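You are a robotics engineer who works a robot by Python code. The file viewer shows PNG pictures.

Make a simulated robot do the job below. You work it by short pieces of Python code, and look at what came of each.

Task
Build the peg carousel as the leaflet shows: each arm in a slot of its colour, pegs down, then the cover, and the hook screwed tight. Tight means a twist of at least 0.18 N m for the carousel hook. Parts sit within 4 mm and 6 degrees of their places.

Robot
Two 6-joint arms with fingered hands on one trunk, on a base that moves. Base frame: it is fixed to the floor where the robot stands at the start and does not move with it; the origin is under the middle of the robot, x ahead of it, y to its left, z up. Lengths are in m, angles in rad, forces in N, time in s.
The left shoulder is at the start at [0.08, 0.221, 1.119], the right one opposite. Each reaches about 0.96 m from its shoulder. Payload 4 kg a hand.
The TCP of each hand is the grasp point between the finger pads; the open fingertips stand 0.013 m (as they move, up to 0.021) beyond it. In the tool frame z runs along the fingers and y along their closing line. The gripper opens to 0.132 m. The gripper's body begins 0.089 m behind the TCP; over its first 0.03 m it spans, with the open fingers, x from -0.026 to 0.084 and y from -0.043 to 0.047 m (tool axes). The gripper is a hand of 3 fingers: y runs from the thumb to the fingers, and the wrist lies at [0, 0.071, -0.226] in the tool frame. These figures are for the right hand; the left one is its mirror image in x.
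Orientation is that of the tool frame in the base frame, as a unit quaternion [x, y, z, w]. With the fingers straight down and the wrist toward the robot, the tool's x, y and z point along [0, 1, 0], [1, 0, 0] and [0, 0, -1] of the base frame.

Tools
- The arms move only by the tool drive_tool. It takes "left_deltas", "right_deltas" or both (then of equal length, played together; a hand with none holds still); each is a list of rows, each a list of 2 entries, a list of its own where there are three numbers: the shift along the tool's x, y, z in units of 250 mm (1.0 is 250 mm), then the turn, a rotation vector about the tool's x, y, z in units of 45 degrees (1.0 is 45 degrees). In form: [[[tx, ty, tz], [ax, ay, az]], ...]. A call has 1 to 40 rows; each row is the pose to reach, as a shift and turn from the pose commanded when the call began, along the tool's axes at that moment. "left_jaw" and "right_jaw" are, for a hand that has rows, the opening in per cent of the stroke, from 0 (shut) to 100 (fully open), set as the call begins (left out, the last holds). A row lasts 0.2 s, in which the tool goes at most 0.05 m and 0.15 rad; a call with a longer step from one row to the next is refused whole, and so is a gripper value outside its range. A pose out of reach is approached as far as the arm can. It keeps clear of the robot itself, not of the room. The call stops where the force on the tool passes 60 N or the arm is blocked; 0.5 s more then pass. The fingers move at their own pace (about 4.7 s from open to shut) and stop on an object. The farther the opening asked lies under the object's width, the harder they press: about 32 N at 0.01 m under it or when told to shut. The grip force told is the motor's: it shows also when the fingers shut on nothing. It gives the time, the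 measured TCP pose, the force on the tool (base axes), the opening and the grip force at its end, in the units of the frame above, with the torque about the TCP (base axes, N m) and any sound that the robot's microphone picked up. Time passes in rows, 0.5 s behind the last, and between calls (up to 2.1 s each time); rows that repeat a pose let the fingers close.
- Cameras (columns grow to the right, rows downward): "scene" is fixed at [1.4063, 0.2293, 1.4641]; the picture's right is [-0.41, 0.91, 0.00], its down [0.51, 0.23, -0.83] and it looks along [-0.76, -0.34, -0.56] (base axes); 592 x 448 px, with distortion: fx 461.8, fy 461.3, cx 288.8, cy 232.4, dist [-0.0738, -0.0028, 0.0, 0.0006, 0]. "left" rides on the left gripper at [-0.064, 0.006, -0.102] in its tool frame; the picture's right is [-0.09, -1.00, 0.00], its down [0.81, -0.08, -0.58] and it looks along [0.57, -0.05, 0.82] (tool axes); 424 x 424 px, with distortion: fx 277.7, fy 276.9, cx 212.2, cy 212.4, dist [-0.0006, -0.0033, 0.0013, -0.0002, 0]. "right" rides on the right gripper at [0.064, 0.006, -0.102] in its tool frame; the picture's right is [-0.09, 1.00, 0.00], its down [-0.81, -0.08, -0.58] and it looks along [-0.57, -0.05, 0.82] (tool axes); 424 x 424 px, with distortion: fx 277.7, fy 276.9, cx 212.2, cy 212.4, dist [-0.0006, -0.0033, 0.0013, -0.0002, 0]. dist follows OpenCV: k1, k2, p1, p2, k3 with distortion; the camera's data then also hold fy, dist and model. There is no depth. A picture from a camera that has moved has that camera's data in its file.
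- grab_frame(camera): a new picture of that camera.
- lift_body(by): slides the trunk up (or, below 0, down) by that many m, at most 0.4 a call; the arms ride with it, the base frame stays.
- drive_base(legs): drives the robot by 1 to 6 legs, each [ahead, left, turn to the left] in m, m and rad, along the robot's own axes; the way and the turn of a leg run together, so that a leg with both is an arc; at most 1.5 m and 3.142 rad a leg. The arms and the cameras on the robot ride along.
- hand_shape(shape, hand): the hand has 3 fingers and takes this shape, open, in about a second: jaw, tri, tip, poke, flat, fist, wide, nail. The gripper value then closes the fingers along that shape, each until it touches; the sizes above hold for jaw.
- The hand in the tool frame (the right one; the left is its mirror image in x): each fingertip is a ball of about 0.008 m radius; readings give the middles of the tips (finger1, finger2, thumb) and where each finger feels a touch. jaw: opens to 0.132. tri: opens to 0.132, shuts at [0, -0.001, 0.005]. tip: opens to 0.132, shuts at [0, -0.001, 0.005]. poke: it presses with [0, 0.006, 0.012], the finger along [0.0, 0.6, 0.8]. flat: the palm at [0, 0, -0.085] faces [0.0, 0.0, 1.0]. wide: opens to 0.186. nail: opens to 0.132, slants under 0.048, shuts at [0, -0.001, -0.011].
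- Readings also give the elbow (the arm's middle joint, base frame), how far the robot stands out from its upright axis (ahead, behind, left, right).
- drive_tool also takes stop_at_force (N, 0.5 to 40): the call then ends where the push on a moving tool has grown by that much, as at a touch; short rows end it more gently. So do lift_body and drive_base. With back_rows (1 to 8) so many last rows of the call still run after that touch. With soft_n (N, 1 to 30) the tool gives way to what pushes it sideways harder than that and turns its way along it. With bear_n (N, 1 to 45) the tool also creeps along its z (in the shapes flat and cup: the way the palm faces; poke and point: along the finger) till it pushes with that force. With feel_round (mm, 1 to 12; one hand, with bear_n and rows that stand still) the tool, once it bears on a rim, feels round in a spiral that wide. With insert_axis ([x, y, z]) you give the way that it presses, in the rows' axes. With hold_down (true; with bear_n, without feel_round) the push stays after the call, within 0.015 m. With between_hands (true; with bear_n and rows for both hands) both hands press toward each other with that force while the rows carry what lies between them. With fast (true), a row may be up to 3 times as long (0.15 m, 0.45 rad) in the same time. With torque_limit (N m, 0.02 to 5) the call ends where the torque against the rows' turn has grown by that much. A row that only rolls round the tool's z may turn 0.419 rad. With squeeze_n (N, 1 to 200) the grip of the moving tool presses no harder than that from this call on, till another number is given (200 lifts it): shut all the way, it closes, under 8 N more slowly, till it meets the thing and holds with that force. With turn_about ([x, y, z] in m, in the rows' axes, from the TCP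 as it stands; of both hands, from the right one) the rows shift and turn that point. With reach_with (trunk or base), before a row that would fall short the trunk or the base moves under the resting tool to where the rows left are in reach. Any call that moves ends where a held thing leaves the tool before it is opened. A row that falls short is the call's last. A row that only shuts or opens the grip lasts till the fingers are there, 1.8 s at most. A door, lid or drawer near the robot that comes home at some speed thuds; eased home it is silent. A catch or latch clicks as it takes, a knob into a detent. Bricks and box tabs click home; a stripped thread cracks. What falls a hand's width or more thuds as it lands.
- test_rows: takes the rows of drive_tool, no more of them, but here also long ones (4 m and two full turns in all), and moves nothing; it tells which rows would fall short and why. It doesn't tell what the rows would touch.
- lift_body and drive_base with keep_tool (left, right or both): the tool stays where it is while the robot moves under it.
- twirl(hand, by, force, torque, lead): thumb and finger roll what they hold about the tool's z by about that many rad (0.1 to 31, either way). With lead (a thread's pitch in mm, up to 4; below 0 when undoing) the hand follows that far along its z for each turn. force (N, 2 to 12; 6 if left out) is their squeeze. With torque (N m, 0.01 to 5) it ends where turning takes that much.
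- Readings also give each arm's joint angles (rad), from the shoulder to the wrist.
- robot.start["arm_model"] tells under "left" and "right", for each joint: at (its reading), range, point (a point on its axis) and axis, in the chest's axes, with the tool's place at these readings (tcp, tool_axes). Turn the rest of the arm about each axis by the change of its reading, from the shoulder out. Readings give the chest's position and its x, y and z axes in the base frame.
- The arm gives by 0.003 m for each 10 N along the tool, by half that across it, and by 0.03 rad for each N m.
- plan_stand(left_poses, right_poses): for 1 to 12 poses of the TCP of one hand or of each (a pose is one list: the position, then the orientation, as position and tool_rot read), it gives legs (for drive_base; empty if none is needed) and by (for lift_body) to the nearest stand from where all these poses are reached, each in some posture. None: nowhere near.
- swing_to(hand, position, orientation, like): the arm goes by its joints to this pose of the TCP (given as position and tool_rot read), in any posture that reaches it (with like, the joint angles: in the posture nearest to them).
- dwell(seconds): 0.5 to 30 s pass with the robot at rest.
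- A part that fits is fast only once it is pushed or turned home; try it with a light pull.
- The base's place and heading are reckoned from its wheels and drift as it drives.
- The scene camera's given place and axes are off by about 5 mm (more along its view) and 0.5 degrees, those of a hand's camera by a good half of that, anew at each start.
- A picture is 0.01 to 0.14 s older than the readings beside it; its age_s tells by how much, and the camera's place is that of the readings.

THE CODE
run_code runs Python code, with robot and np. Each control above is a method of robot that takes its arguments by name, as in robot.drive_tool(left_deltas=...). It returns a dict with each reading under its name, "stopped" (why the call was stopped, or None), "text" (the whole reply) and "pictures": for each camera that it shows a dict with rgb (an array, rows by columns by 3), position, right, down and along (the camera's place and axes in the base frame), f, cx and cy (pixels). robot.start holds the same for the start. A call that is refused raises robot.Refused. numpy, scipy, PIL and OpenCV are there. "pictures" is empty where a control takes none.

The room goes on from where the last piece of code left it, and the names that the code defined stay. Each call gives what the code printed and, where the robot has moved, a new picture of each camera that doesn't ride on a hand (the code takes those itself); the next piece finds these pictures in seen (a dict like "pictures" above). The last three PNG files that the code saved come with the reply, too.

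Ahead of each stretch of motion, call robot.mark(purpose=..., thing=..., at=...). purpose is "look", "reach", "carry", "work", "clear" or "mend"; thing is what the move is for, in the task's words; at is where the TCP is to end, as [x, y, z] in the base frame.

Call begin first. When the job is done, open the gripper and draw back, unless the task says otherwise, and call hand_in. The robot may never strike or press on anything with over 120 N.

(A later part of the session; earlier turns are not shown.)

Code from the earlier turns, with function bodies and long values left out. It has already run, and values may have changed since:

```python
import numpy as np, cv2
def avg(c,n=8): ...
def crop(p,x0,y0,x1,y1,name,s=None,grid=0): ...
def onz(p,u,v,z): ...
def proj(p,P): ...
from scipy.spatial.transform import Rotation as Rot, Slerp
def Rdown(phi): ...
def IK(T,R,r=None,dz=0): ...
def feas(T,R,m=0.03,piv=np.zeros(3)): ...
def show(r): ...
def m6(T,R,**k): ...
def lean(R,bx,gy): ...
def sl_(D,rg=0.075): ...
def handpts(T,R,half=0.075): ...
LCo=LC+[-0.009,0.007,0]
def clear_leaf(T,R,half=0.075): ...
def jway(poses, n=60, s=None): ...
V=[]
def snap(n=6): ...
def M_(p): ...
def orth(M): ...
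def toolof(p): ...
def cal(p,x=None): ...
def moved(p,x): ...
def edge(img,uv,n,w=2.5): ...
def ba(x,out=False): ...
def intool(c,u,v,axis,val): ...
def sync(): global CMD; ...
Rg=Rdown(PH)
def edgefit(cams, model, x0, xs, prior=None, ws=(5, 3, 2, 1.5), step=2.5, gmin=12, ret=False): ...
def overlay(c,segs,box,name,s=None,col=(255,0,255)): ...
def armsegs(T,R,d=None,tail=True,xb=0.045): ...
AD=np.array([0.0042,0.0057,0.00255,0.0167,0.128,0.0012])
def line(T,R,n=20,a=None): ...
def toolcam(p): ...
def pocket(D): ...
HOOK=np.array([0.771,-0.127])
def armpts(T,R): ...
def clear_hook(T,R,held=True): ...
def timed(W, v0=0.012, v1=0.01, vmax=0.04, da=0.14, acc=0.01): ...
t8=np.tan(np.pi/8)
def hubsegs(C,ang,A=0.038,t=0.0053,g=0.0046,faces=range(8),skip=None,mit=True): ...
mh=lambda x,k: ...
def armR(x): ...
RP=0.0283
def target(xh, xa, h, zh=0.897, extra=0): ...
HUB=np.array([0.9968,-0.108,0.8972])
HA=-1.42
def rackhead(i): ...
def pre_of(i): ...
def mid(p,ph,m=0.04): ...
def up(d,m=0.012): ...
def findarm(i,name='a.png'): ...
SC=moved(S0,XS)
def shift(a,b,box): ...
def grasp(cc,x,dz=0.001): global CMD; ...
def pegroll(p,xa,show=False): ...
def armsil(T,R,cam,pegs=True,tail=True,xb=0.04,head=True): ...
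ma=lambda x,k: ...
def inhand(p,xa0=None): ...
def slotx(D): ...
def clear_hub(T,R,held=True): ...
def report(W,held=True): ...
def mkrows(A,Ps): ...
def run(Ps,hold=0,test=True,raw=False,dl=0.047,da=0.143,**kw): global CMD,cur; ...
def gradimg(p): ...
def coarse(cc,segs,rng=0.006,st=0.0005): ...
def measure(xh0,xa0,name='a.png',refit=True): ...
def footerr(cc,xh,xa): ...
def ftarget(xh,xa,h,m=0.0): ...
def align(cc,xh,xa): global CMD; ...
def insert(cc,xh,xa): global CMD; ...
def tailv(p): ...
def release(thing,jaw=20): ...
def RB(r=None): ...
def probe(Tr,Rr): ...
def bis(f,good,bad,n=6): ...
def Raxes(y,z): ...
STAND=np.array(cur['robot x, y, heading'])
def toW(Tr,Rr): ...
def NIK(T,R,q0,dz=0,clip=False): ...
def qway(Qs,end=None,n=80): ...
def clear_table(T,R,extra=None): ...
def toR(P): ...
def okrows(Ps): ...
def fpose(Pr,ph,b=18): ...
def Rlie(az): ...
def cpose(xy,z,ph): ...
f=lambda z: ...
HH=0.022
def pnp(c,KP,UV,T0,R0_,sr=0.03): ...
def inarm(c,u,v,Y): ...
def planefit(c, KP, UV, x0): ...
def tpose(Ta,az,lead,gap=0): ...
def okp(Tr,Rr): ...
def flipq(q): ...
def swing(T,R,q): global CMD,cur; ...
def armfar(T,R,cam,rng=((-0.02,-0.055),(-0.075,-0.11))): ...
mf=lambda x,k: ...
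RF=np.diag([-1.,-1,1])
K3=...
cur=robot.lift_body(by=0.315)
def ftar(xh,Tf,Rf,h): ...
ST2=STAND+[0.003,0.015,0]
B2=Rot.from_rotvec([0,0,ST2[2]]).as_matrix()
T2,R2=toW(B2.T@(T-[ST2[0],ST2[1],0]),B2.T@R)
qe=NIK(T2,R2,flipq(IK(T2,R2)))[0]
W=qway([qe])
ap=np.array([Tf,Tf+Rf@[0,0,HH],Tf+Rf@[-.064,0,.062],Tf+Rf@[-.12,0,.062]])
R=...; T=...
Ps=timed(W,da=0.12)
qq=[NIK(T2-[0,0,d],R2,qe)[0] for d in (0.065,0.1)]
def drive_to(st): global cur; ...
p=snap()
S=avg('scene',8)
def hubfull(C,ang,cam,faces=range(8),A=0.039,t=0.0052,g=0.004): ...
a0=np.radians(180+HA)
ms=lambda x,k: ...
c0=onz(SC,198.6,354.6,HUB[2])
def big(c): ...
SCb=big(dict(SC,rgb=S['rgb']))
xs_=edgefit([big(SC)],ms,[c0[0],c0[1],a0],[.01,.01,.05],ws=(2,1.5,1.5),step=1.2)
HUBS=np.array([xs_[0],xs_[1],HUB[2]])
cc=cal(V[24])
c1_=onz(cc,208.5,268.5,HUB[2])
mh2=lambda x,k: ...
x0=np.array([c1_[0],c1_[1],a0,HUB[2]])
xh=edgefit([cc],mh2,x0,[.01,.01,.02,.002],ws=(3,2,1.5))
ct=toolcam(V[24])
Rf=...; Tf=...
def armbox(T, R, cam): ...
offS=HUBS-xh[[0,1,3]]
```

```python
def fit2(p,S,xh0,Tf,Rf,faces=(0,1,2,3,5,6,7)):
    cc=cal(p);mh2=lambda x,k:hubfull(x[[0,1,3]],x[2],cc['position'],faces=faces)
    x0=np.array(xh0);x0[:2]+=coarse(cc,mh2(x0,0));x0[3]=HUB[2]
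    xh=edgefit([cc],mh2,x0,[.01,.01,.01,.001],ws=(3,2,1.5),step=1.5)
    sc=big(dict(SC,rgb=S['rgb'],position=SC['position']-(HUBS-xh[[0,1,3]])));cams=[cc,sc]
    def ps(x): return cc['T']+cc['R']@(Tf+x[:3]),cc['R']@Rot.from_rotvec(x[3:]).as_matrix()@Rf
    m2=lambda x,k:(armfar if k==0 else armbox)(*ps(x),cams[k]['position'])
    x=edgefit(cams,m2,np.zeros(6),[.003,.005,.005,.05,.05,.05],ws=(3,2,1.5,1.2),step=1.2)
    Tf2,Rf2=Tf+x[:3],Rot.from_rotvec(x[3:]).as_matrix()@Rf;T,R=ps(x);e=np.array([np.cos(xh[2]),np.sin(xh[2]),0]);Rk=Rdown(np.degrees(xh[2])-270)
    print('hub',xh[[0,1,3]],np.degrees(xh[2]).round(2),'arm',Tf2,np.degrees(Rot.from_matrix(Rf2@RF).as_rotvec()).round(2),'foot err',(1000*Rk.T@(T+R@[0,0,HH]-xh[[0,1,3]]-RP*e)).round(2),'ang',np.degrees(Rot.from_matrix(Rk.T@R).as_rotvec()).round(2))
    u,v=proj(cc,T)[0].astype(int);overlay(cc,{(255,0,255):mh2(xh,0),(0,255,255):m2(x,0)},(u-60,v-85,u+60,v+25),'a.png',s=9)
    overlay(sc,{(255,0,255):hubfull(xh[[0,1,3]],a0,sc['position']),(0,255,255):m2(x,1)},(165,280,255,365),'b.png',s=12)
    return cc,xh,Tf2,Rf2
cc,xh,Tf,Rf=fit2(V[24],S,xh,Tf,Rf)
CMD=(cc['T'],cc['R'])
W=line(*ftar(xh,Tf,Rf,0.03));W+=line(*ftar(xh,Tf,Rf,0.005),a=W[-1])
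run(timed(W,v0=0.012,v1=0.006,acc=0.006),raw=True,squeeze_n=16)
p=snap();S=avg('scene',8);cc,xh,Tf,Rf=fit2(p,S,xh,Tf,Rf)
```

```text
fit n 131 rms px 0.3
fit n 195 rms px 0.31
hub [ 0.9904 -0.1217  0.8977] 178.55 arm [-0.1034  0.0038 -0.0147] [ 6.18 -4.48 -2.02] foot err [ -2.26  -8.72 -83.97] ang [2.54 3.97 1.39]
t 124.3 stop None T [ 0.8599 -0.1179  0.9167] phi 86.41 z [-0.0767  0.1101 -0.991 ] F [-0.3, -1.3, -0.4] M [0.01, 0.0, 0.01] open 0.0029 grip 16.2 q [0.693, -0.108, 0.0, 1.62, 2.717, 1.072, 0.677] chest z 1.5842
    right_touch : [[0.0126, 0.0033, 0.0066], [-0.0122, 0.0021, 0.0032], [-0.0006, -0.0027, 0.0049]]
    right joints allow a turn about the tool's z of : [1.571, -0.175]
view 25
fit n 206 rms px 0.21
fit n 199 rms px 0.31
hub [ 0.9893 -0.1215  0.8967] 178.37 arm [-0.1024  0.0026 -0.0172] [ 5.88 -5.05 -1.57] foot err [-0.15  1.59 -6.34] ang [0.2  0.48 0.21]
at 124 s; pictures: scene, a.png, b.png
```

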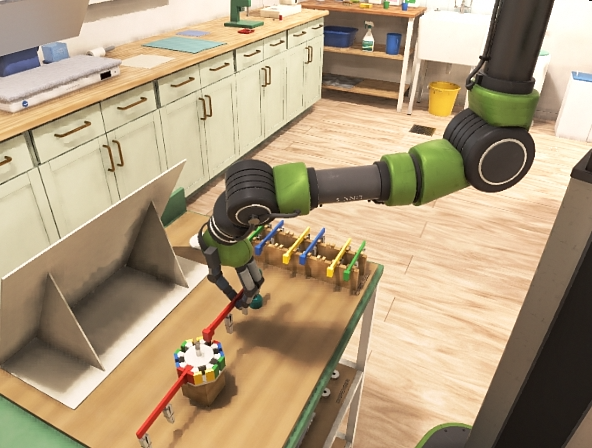

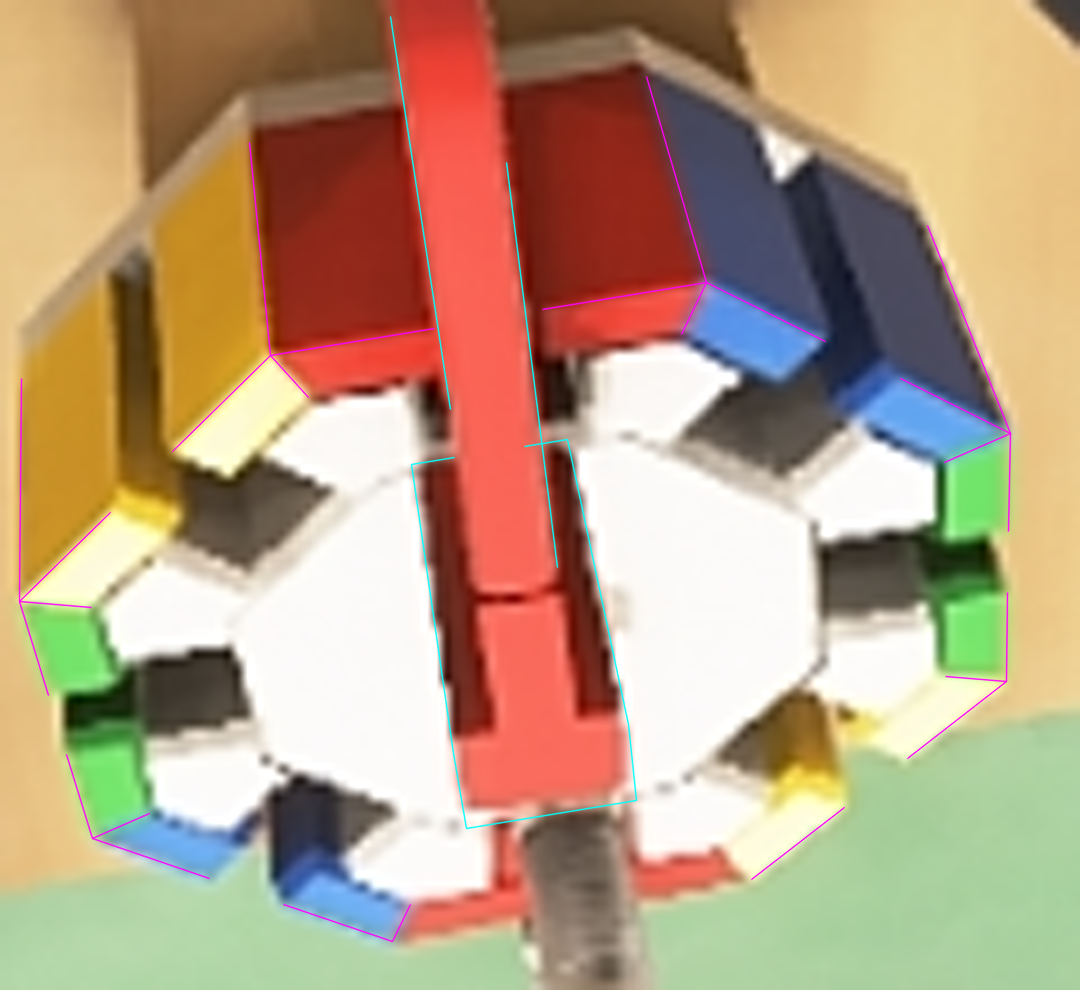

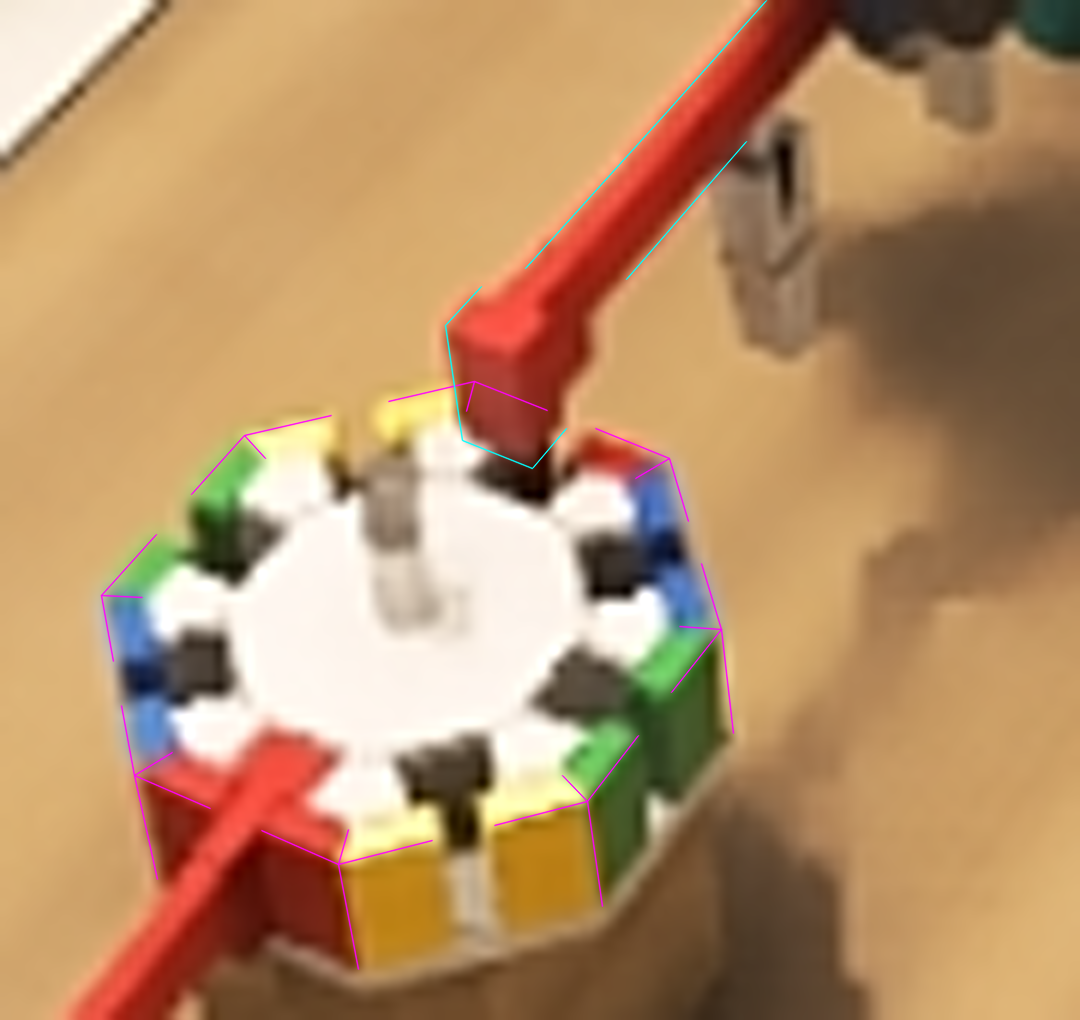

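```python
_af=armfar
def armfar(T,R,cam,**k):
    hl,hw,nw=AD[:3];return _af(T,R,cam,**k)[1:]+list(np.array([[(-hl,s*hw,0),(-hl,s*nw,0)] for s in (-1,1)]+[[(-hl,-hw,HH),(-hl,hw,HH)]])@R.T+T)
cc,xh,Tf,Rf=fit2(p,S,xh,Tf,Rf)
CMD=(cc['T'],cc['R']);run([ftar(xh,Tf,Rf,0.002)],raw=True)
p=snap();S=avg('scene',8);cc,xh,Tf,Rf=fit2(p,S,xh,Tf,Rf)
```

```text
fit n 206 rms px 0.21
fit n 196 rms px 0.29
hub [ 0.9893 -0.1215  0.8967] 178.36 arm [-0.1022  0.0025 -0.0163] [ 6.04 -3.87 -1.52] foot err [-0.86  1.63 -5.4 ] ang [ 0.06 -0.7   0.19]
t 125.0 stop None T [ 0.859  -0.116   0.9132] phi 86.46 z [-0.0627  0.1096 -0.992 ] F [-1.0, -0.2, -0.1] M [-0.02, 0.02, 0.02] open 0.0029 grip 16.0 q [0.698, -0.113, 0.0, 1.613, 2.723, 1.049, 0.684] chest z 1.5842
    right_touch : [[0.013, 0.0029, 0.0055], [-0.0121, 0.0021, 0.0029], [-0.0001, -0.0033, 0.0041]]
    right joints allow a turn about the tool's z of : [1.745, -0.175]
view 26
fit n 205 rms px 0.2
fit n 193 rms px 0.34
hub [ 0.99   -0.1217  0.8987] 178.47 arm [-0.1025  0.0025 -0.0163] [ 6.05 -4.28 -1.51] foot err [-0.58 -0.07 -1.46] ang [-0.09  0.37  0.29]
at 125 s; pictures: scene, a.png, b.png
```

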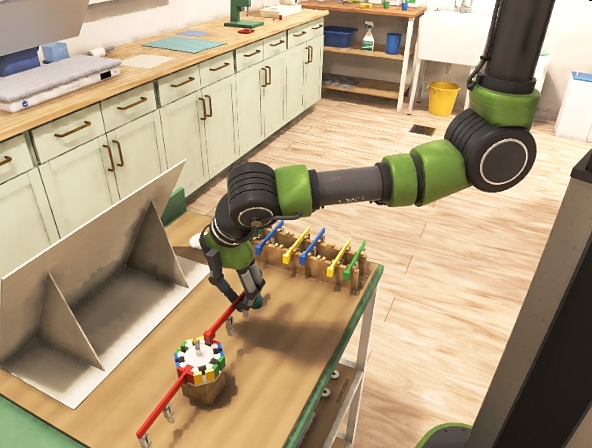

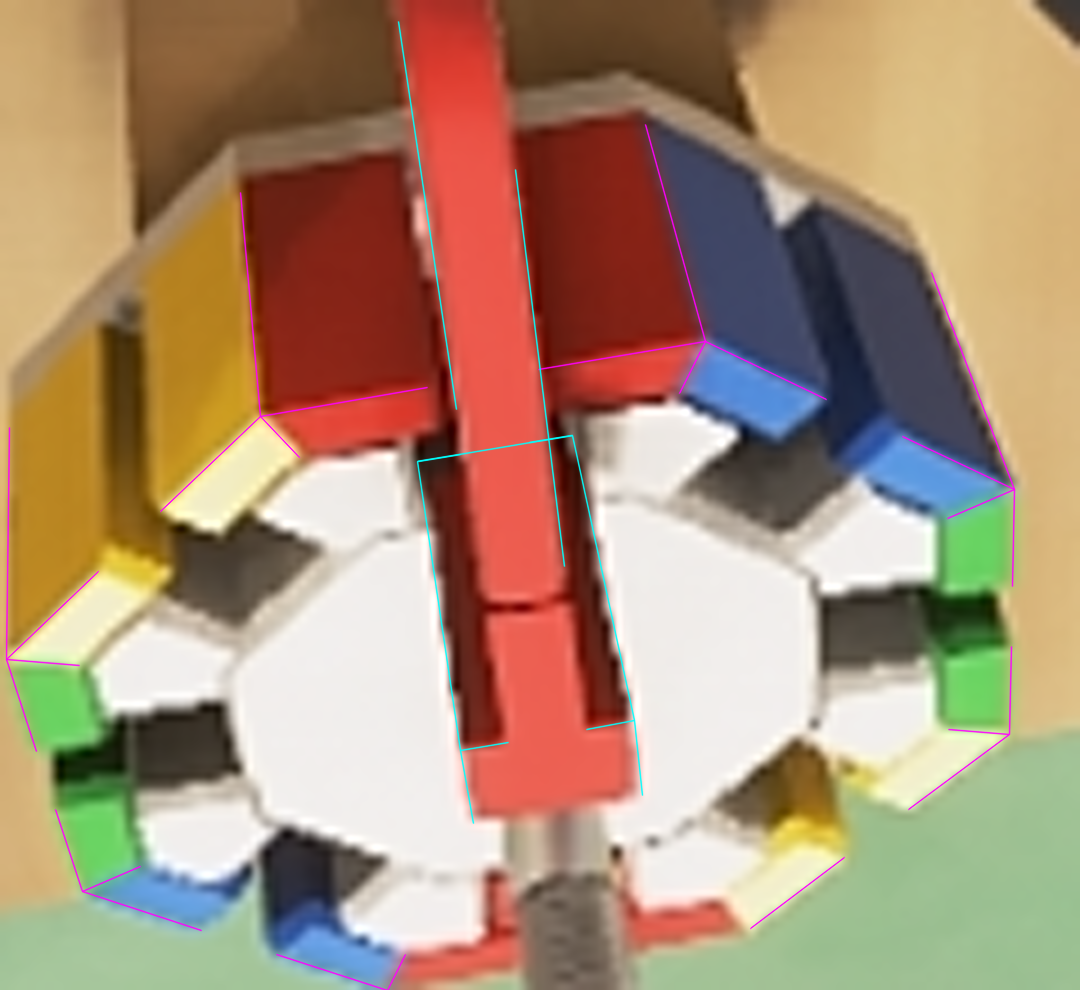

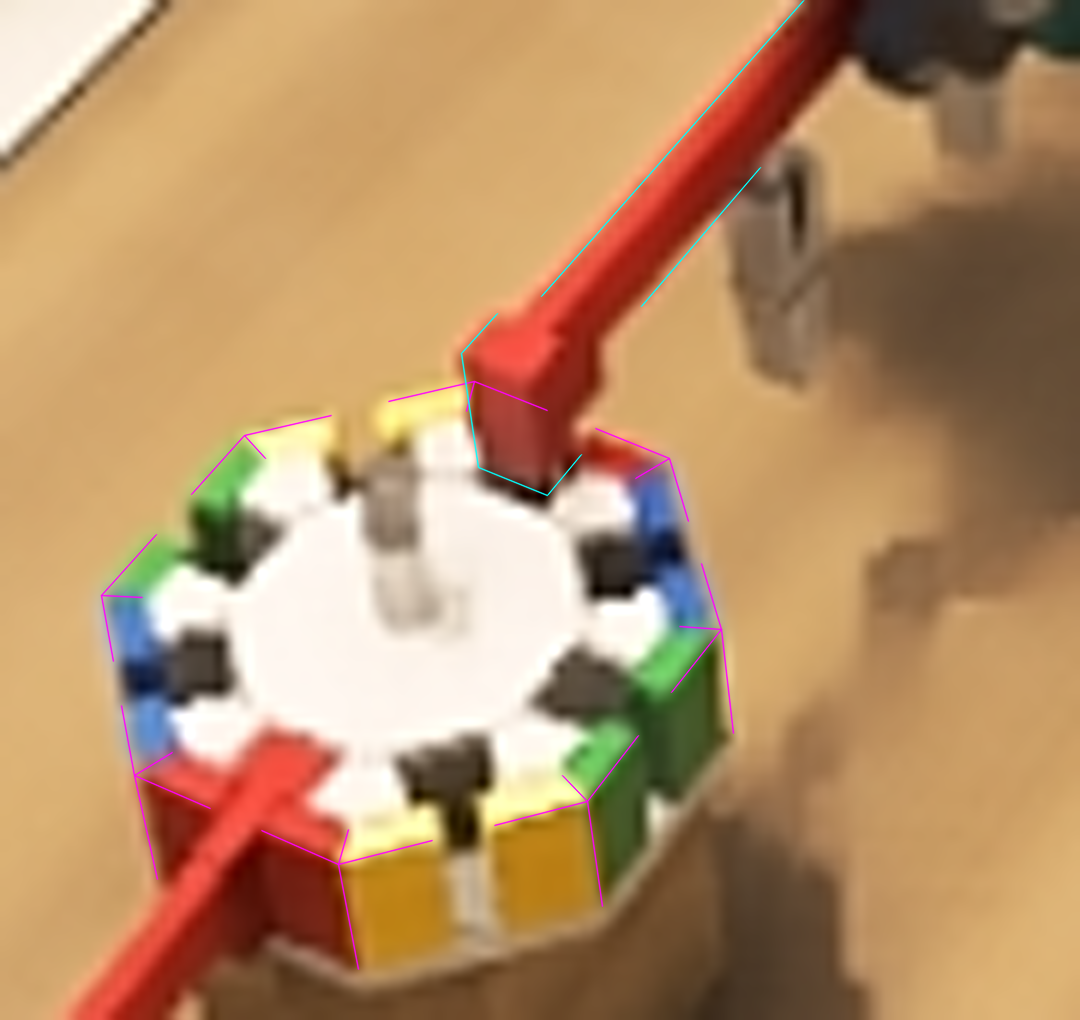

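```python
def headv(p):
    uv=proj(toolcam(p),Tf+Rf@[-AD[3],0,0])[0];col=p['rgb'][int(uv[1])-12:int(uv[1])+14,int(round(uv[0]))-1:int(round(uv[0]))+2,0].astype(float).mean(1)
    return int(uv[1])-11+int(np.argmax(col[:-2]+col[2:]-2*col[1:-1]))
CMD=(cc['T'],cc['R']);v0=headv(p)
run([ftar(xh,Tf,Rf,h) for h in (0.0005,-0.002,-0.0055)],raw=True,stop_at_force=3)
p2=snap(3);print(v0,headv(p2))
if abs(headv(p2)-v0)<=2 and not cur['stopped']:
    run([ftar(xh,Tf,Rf,h) for h in (-0.01,-0.0145,-0.019,-0.0225)],raw=True,stop_at_force=3)
    p2=snap(3);print(v0,headv(p2))
crop(p2,170,270,310,400,'a.png',s=8)
S=avg('scene',8);crop(S,165,304,255,389,'b.png',s=12)
```

```text
t 126.2 stop None T [ 0.8608 -0.117   0.9073] phi 86.89 z [-0.0669  0.1175 -0.9908] F [-0.6, -0.3, -0.3] M [0.0, 0.03, 0.0] open 0.0029 grip 16.0 q [0.696, -0.103, 0.0, 1.583, 2.726, 1.038, 0.679] chest z 1.5842
    right_touch : [[0.0127, 0.0026, 0.0063], [-0.012, 0.0017, 0.0032], [0.0006, -0.0029, 0.0045]]
    right joints allow a turn about the tool's z of : [1.745, -0.175]
view 27
341 341
t 127.5 stop None T [ 0.8604 -0.1161  0.8889] phi 86.89 z [-0.0669  0.1175 -0.9908] F [-1.2, 0.1, 0.6] M [-0.01, -0.02, 0.0] open 0.0029 grip 15.9 q [0.696, -0.093, 0.0, 1.522, 2.712, 0.993, 0.703] chest z 1.5842
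    right_touch : [[0.0117, 0.003, 0.0061], [-0.0122, 0.0019, 0.0033], [-0.0005, -0.0027, 0.004]]
    right joints allow a turn about the tool's z of : [1.92, -0.175]
view 28
341 343
at 127 s; pictures: scene, a.png, b.png
```

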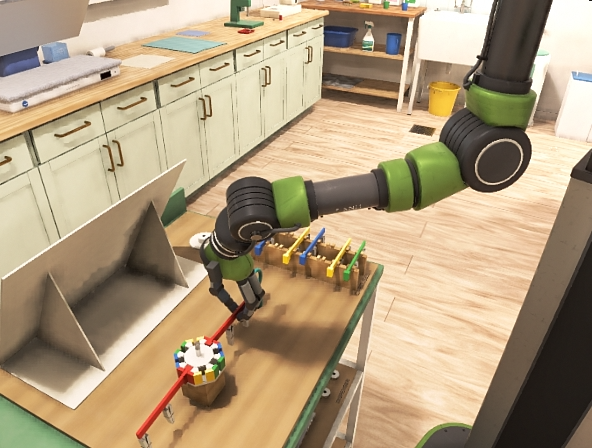

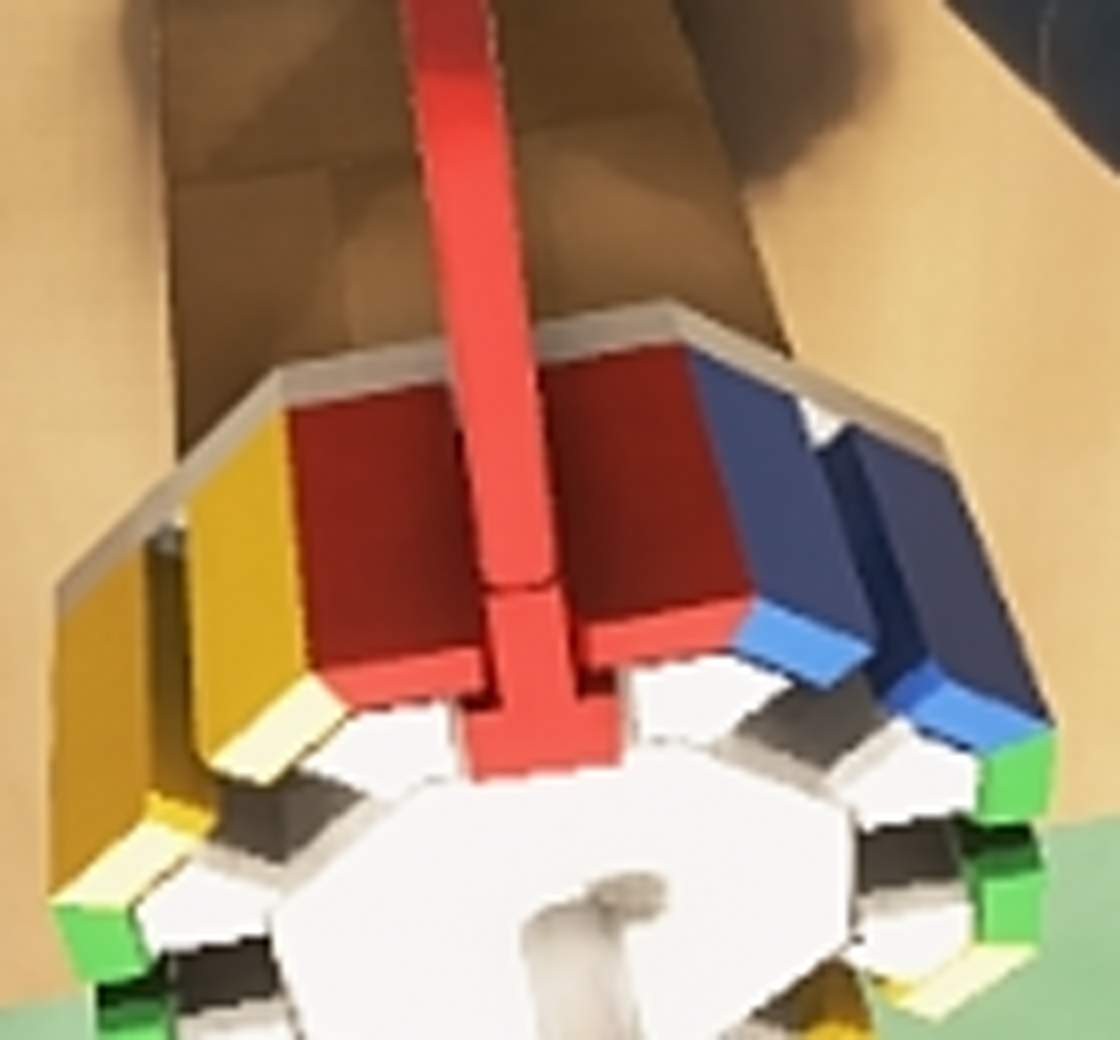

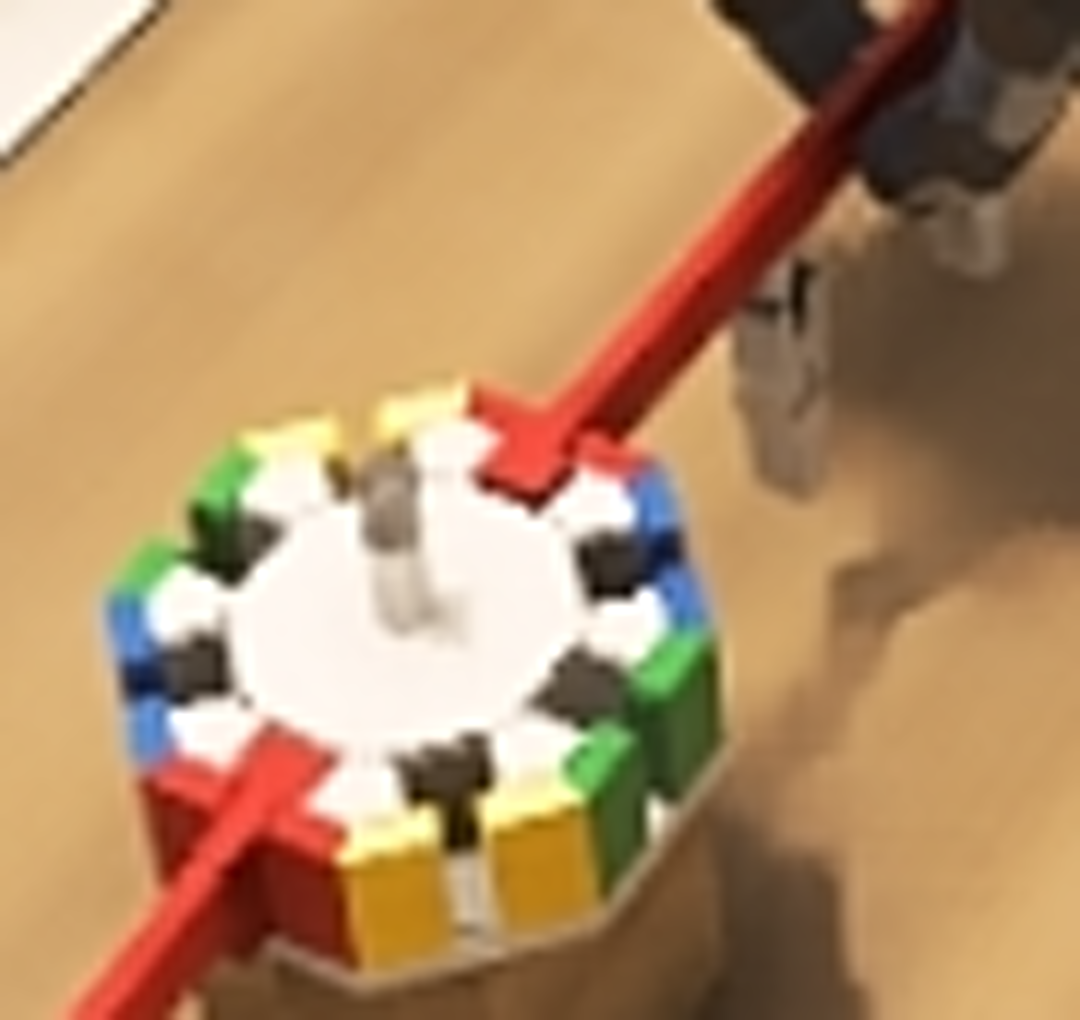

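```python
release('first red arm')
p=snap();crop(p,170,270,310,400,'a.png',s=8)
S=avg('scene',8);crop(S,165,290,265,389,'b.png',s=11)
```

```text
t 128.8 stop None T [ 0.8608 -0.1162  0.8889] phi 86.89 z [-0.0669  0.1175 -0.9908] F [0.7, 0.7, 0.3] M [0.0, -0.02, 0.0] open 0.0249 grip 0.2 q [0.696, -0.093, 0.0, 1.522, 2.712, 0.991, 0.705] chest z 1.5842
    left_mean force : [0.02, -0.07, -0.02]
    right_mean force : [-0.52, -0.05, 0.04]
    right joints allow a turn about the tool's z of : [1.92, -0.175]
[[0.0122, 0.0194, 0.0048], [-0.0126, 0.0197, 0.0038], [-0.0005, -0.0218, 0.0042]]
view 29
at 129 s; pictures: scene, a.png, b.png
```

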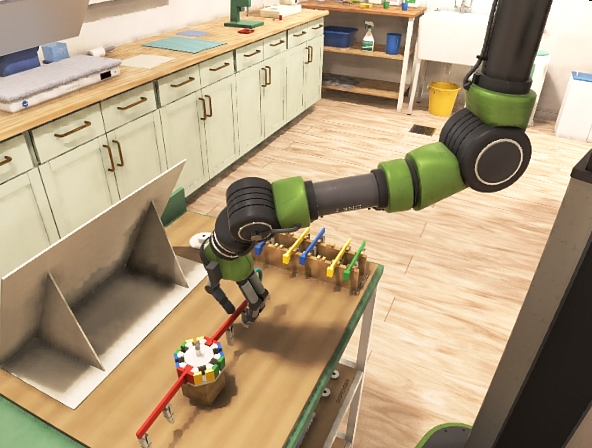

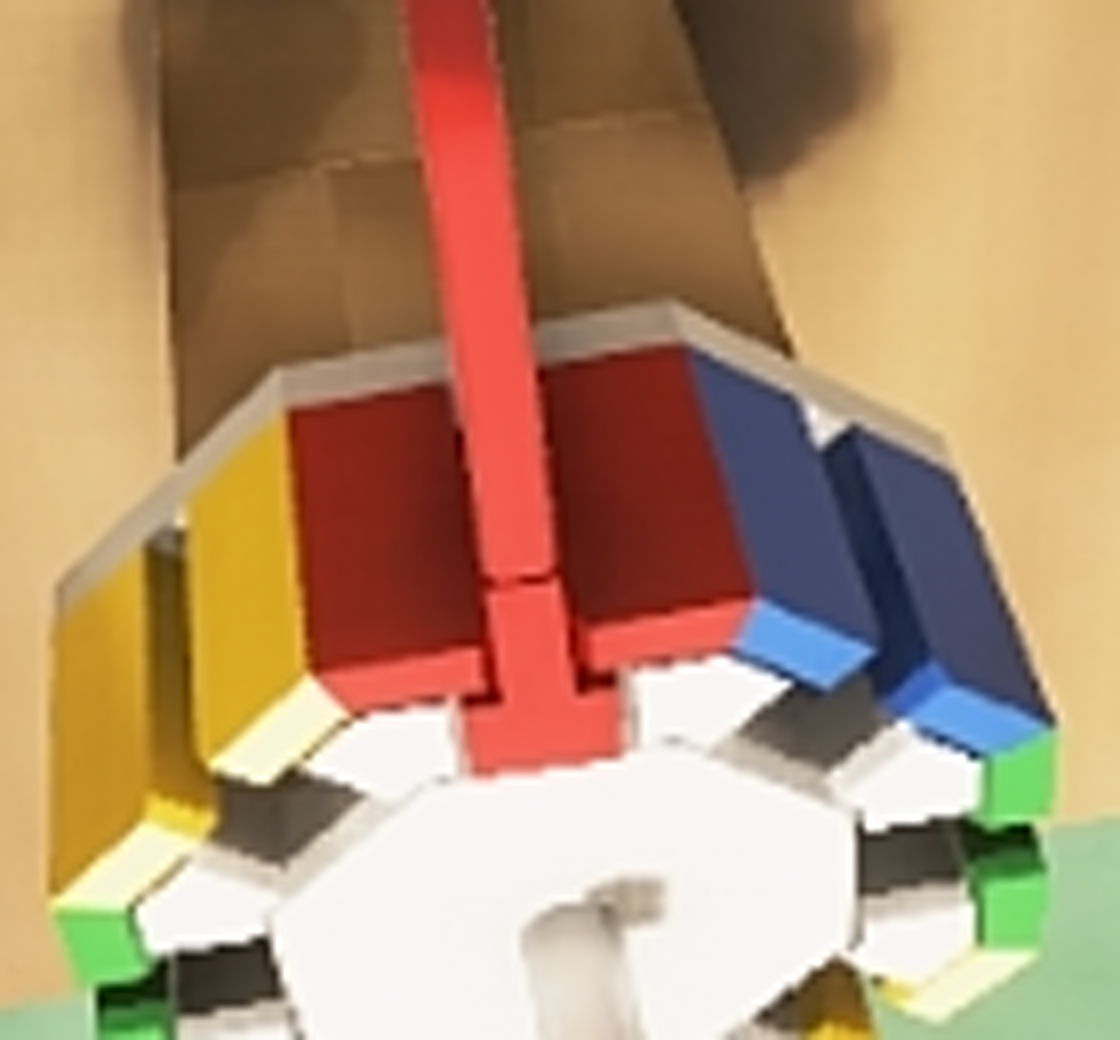

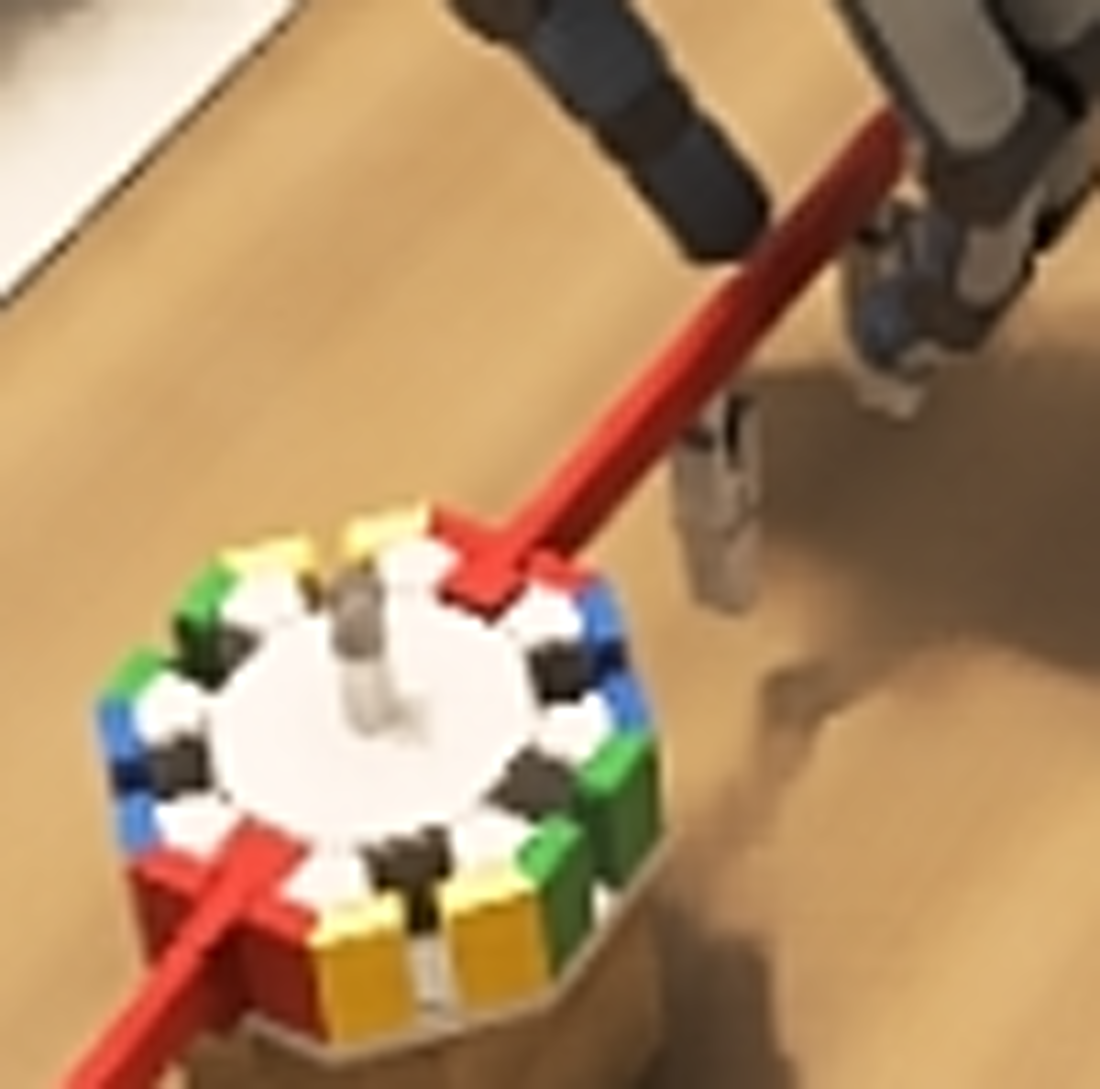

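```python
PLACED=[180,0]
DR=np.array([-0.004,-0.0115,0])
HUB=HUB+DR;HOOK=HOOK+DR[:2];LCo=LCo+DR;_rh=rackhead
def rackhead(i): return _rh(i)+DR
def pre_of(i,h=0.021,dx=0):
    G=rackhead(i)-Rg@np.array([0.062+dx,-0.0004,0]);return G,feas(G+[0,0,h],Rg,0.015)
xa_t=np.array([0.0625,0,-0.002,np.radians(6),0,0])
for D in (-135,-90,-45,45,90,135,225):print(D,[IK(*target(slotx(D),xa_t,h,HUB[2])) for h in (0.003,-0.022)])
print(IK(pre_of(0)[0],Rg))
sync();G,pre=pre_of(6,0.024);qg=IK(*pre[:2]);qc=NIK(*CMD,cur['right_joint angles'])[0]
qu=NIK(CMD[0]+[0,0,0.05],CMD[1],qc)[0];qg2=IK(*feas(G+[0,0,0.06],Rg,0.03)[:2])
qm=np.array([1.1,-0.3,0,1.85,1.4,0.0,0.45])
W=qway([qu,qm,qg2,qg],n=120)
for T,R in W[::8]:print(T,R[:,2],round(clear_leaf(T,R,.02),3),round(clear_hook(T,R,False),3),round(clear_hub(T,R,False),3))
Ps=timed(W,v0=0.01,v1=0.007,acc=0.01,da=0.145);print(len(Ps),okrows(Ps[:40]))
```

```text
-135 [array([ 0.3001,  0.06  ,  0.    ,  1.4454, -0.111 , -0.9216, -2.9419]), array([ 0.3   ,  0.0752,  0.    ,  1.3529, -0.1183, -0.8449, -2.9304])]
-90 [array([ 0.449 , -0.09  ,  0.    ,  1.6097,  0.4519, -1.1147,  2.249 ]), array([ 0.449 , -0.0766,  0.    ,  1.5219,  0.4695, -1.048 ,  2.2116])]
-45 [array([ 0.6679, -0.0511,  0.    ,  1.5691,  0.5819, -1.6439,  1.3684]), array([ 0.6678, -0.0374,  0.    ,  1.4805,  0.5801, -1.5811,  1.3273])]
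45 [array([ 0.6958,  0.3746,  0.    ,  1.0196, -0.1417, -1.972 , -0.2537]), array([ 0.6957,  0.4066,  0.    ,  0.8931, -0.1368, -1.8785, -0.2397])]
90 [array([ 0.5664,  0.5317,  0.    ,  0.7669, -0.4529, -1.6868, -0.8565]), array([ 0.5663,  0.5964,  0.    ,  0.5729, -0.4497, -1.5705, -0.8   ])]
135 [array([ 0.4219,  0.4892,  0.    ,  0.8382, -0.6034, -1.3908, -1.4033]), array([ 0.4219,  0.5404,  0.    ,  0.6724, -0.6186, -1.2969, -1.3358])]
225 [array([ 0.3001,  0.06  ,  0.    ,  1.4454, -0.111 , -0.9216, -2.9419]), array([ 0.3   ,  0.0752,  0.    ,  1.3529, -0.1183, -0.8449, -2.9304])]
[ 1.4302  0.5614  0.      0.5437 -0.1209 -1.7954 -0.1725]
[ 0.8612 -0.1163  0.8943] [-0.0639  0.1213 -0.9906] 0.154 0.051 -0.001
[ 0.8611 -0.1169  0.9359] [-0.0648  0.12   -0.9907] 0.144 0.057 0.022
[ 0.8421 -0.1315  0.9509] [-0.1112  0.0315 -0.9933] 0.138 0.047 0.036
[ 0.7904 -0.1734  0.9769] [-0.2465 -0.1829 -0.9518] 0.117 0.055 0.079
[ 0.7291 -0.2181  1.0252] [-0.4265 -0.4332 -0.794 ] 0.074 0.113 0.157
[ 0.6874 -0.2486  1.0843] [-0.5518 -0.6386 -0.5364] 0.046 0.173 0.217
[ 0.6766 -0.2652  1.1278] [-0.5587 -0.7771 -0.2897] 0.062 0.208 0.231
[ 0.6852 -0.2765  1.1457] [-0.4762 -0.8694 -0.1318] 0.07 0.207 0.231
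[ 0.7018 -0.2802  1.1361] [-0.3121 -0.9482 -0.06  ] 0.055 0.189 0.217
[ 0.71   -0.2653  1.0903] [-0.1155 -0.9816 -0.1519] 0.041 0.153 0.189
[ 0.6952 -0.2221  1.0237] [ 0.0186 -0.9168 -0.3989] 0.08 0.102 0.164
[ 0.6627 -0.1529  0.9674] [ 0.0529 -0.7328 -0.6784] 0.16 0.08 0.167
[ 0.6314 -0.0784  0.9397] [ 0.0337 -0.4901 -0.8711] 0.228 0.1 0.188
[ 0.6131 -0.0249  0.9342] [ 0.0114 -0.297  -0.9548] 0.261 0.139 0.214
[ 0.6067 -0.0085  0.93  ] [-0.0043 -0.2196 -0.9756] 0.258 0.154 0.219
36 every row is in reach
right fingertips at the last pose, as now bent (base frame): [[0.619, -0.03, 0.897], [0.595, -0.029, 0.897], [0.608, 0.012, 0.893]]
at 129 s; pictures: scene
```

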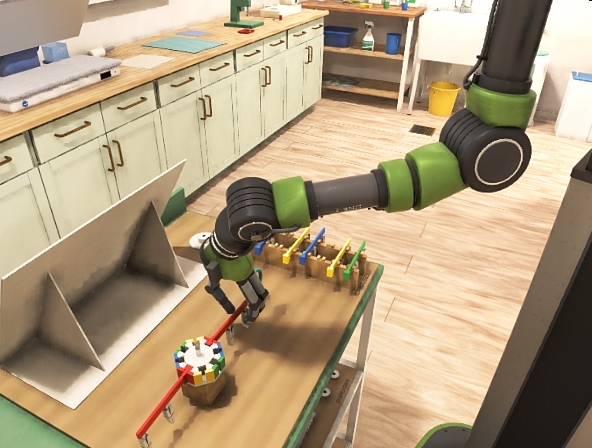

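```python
G,pre=pre_of(6,0.026);qg=IK(*pre[:2])
qm=np.array([1.25,-0.4,0,2.03,1.4,0.0,0.45])
W=qway([qu,qm,qg2,qg],n=120);v=[min(clear_leaf(*w,.02) for w in W),min(clear_hook(*w,False) for w in W)];print(v)
Ps=timed(W,v0=0.01,v1=0.007,acc=0.01,da=0.145);print(len(Ps))
assert v[0]>0.06 and v[1]>0.03
robot.mark(purpose='reach',thing='first yellow arm',at=list(map(float,G)))
run(Ps,raw=True)
cc,x=findarm(6)
S=avg('scene',8);crop(S,120,270,298,448,'b.png')
```

```text
[np.float64(0.07830264071058947), np.float64(0.05113337469328347)]
38
t 136.9 stop None T [ 0.6078 -0.0075  0.9013] phi -91.5 z [-0.0017 -0.1317 -0.9913] F [0.1, 0.1, -0.1] M [0.01, 0.0, 0.01] open 0.0257 grip 0.1 q [1.593, -0.229, 0.0, 1.689, -0.197, -1.99, -0.382] chest z 1.5833
    right joints allow a turn about the tool's z of : [0.175, -2.443]
view 30
fit n 121 rms px 0.31
arm 6 [ 0.6632 -0.013   0.8751] -91.86 off mm [-3.8 -0.9  0.1]
at 137 s; pictures: scene, a.png, b.png
```

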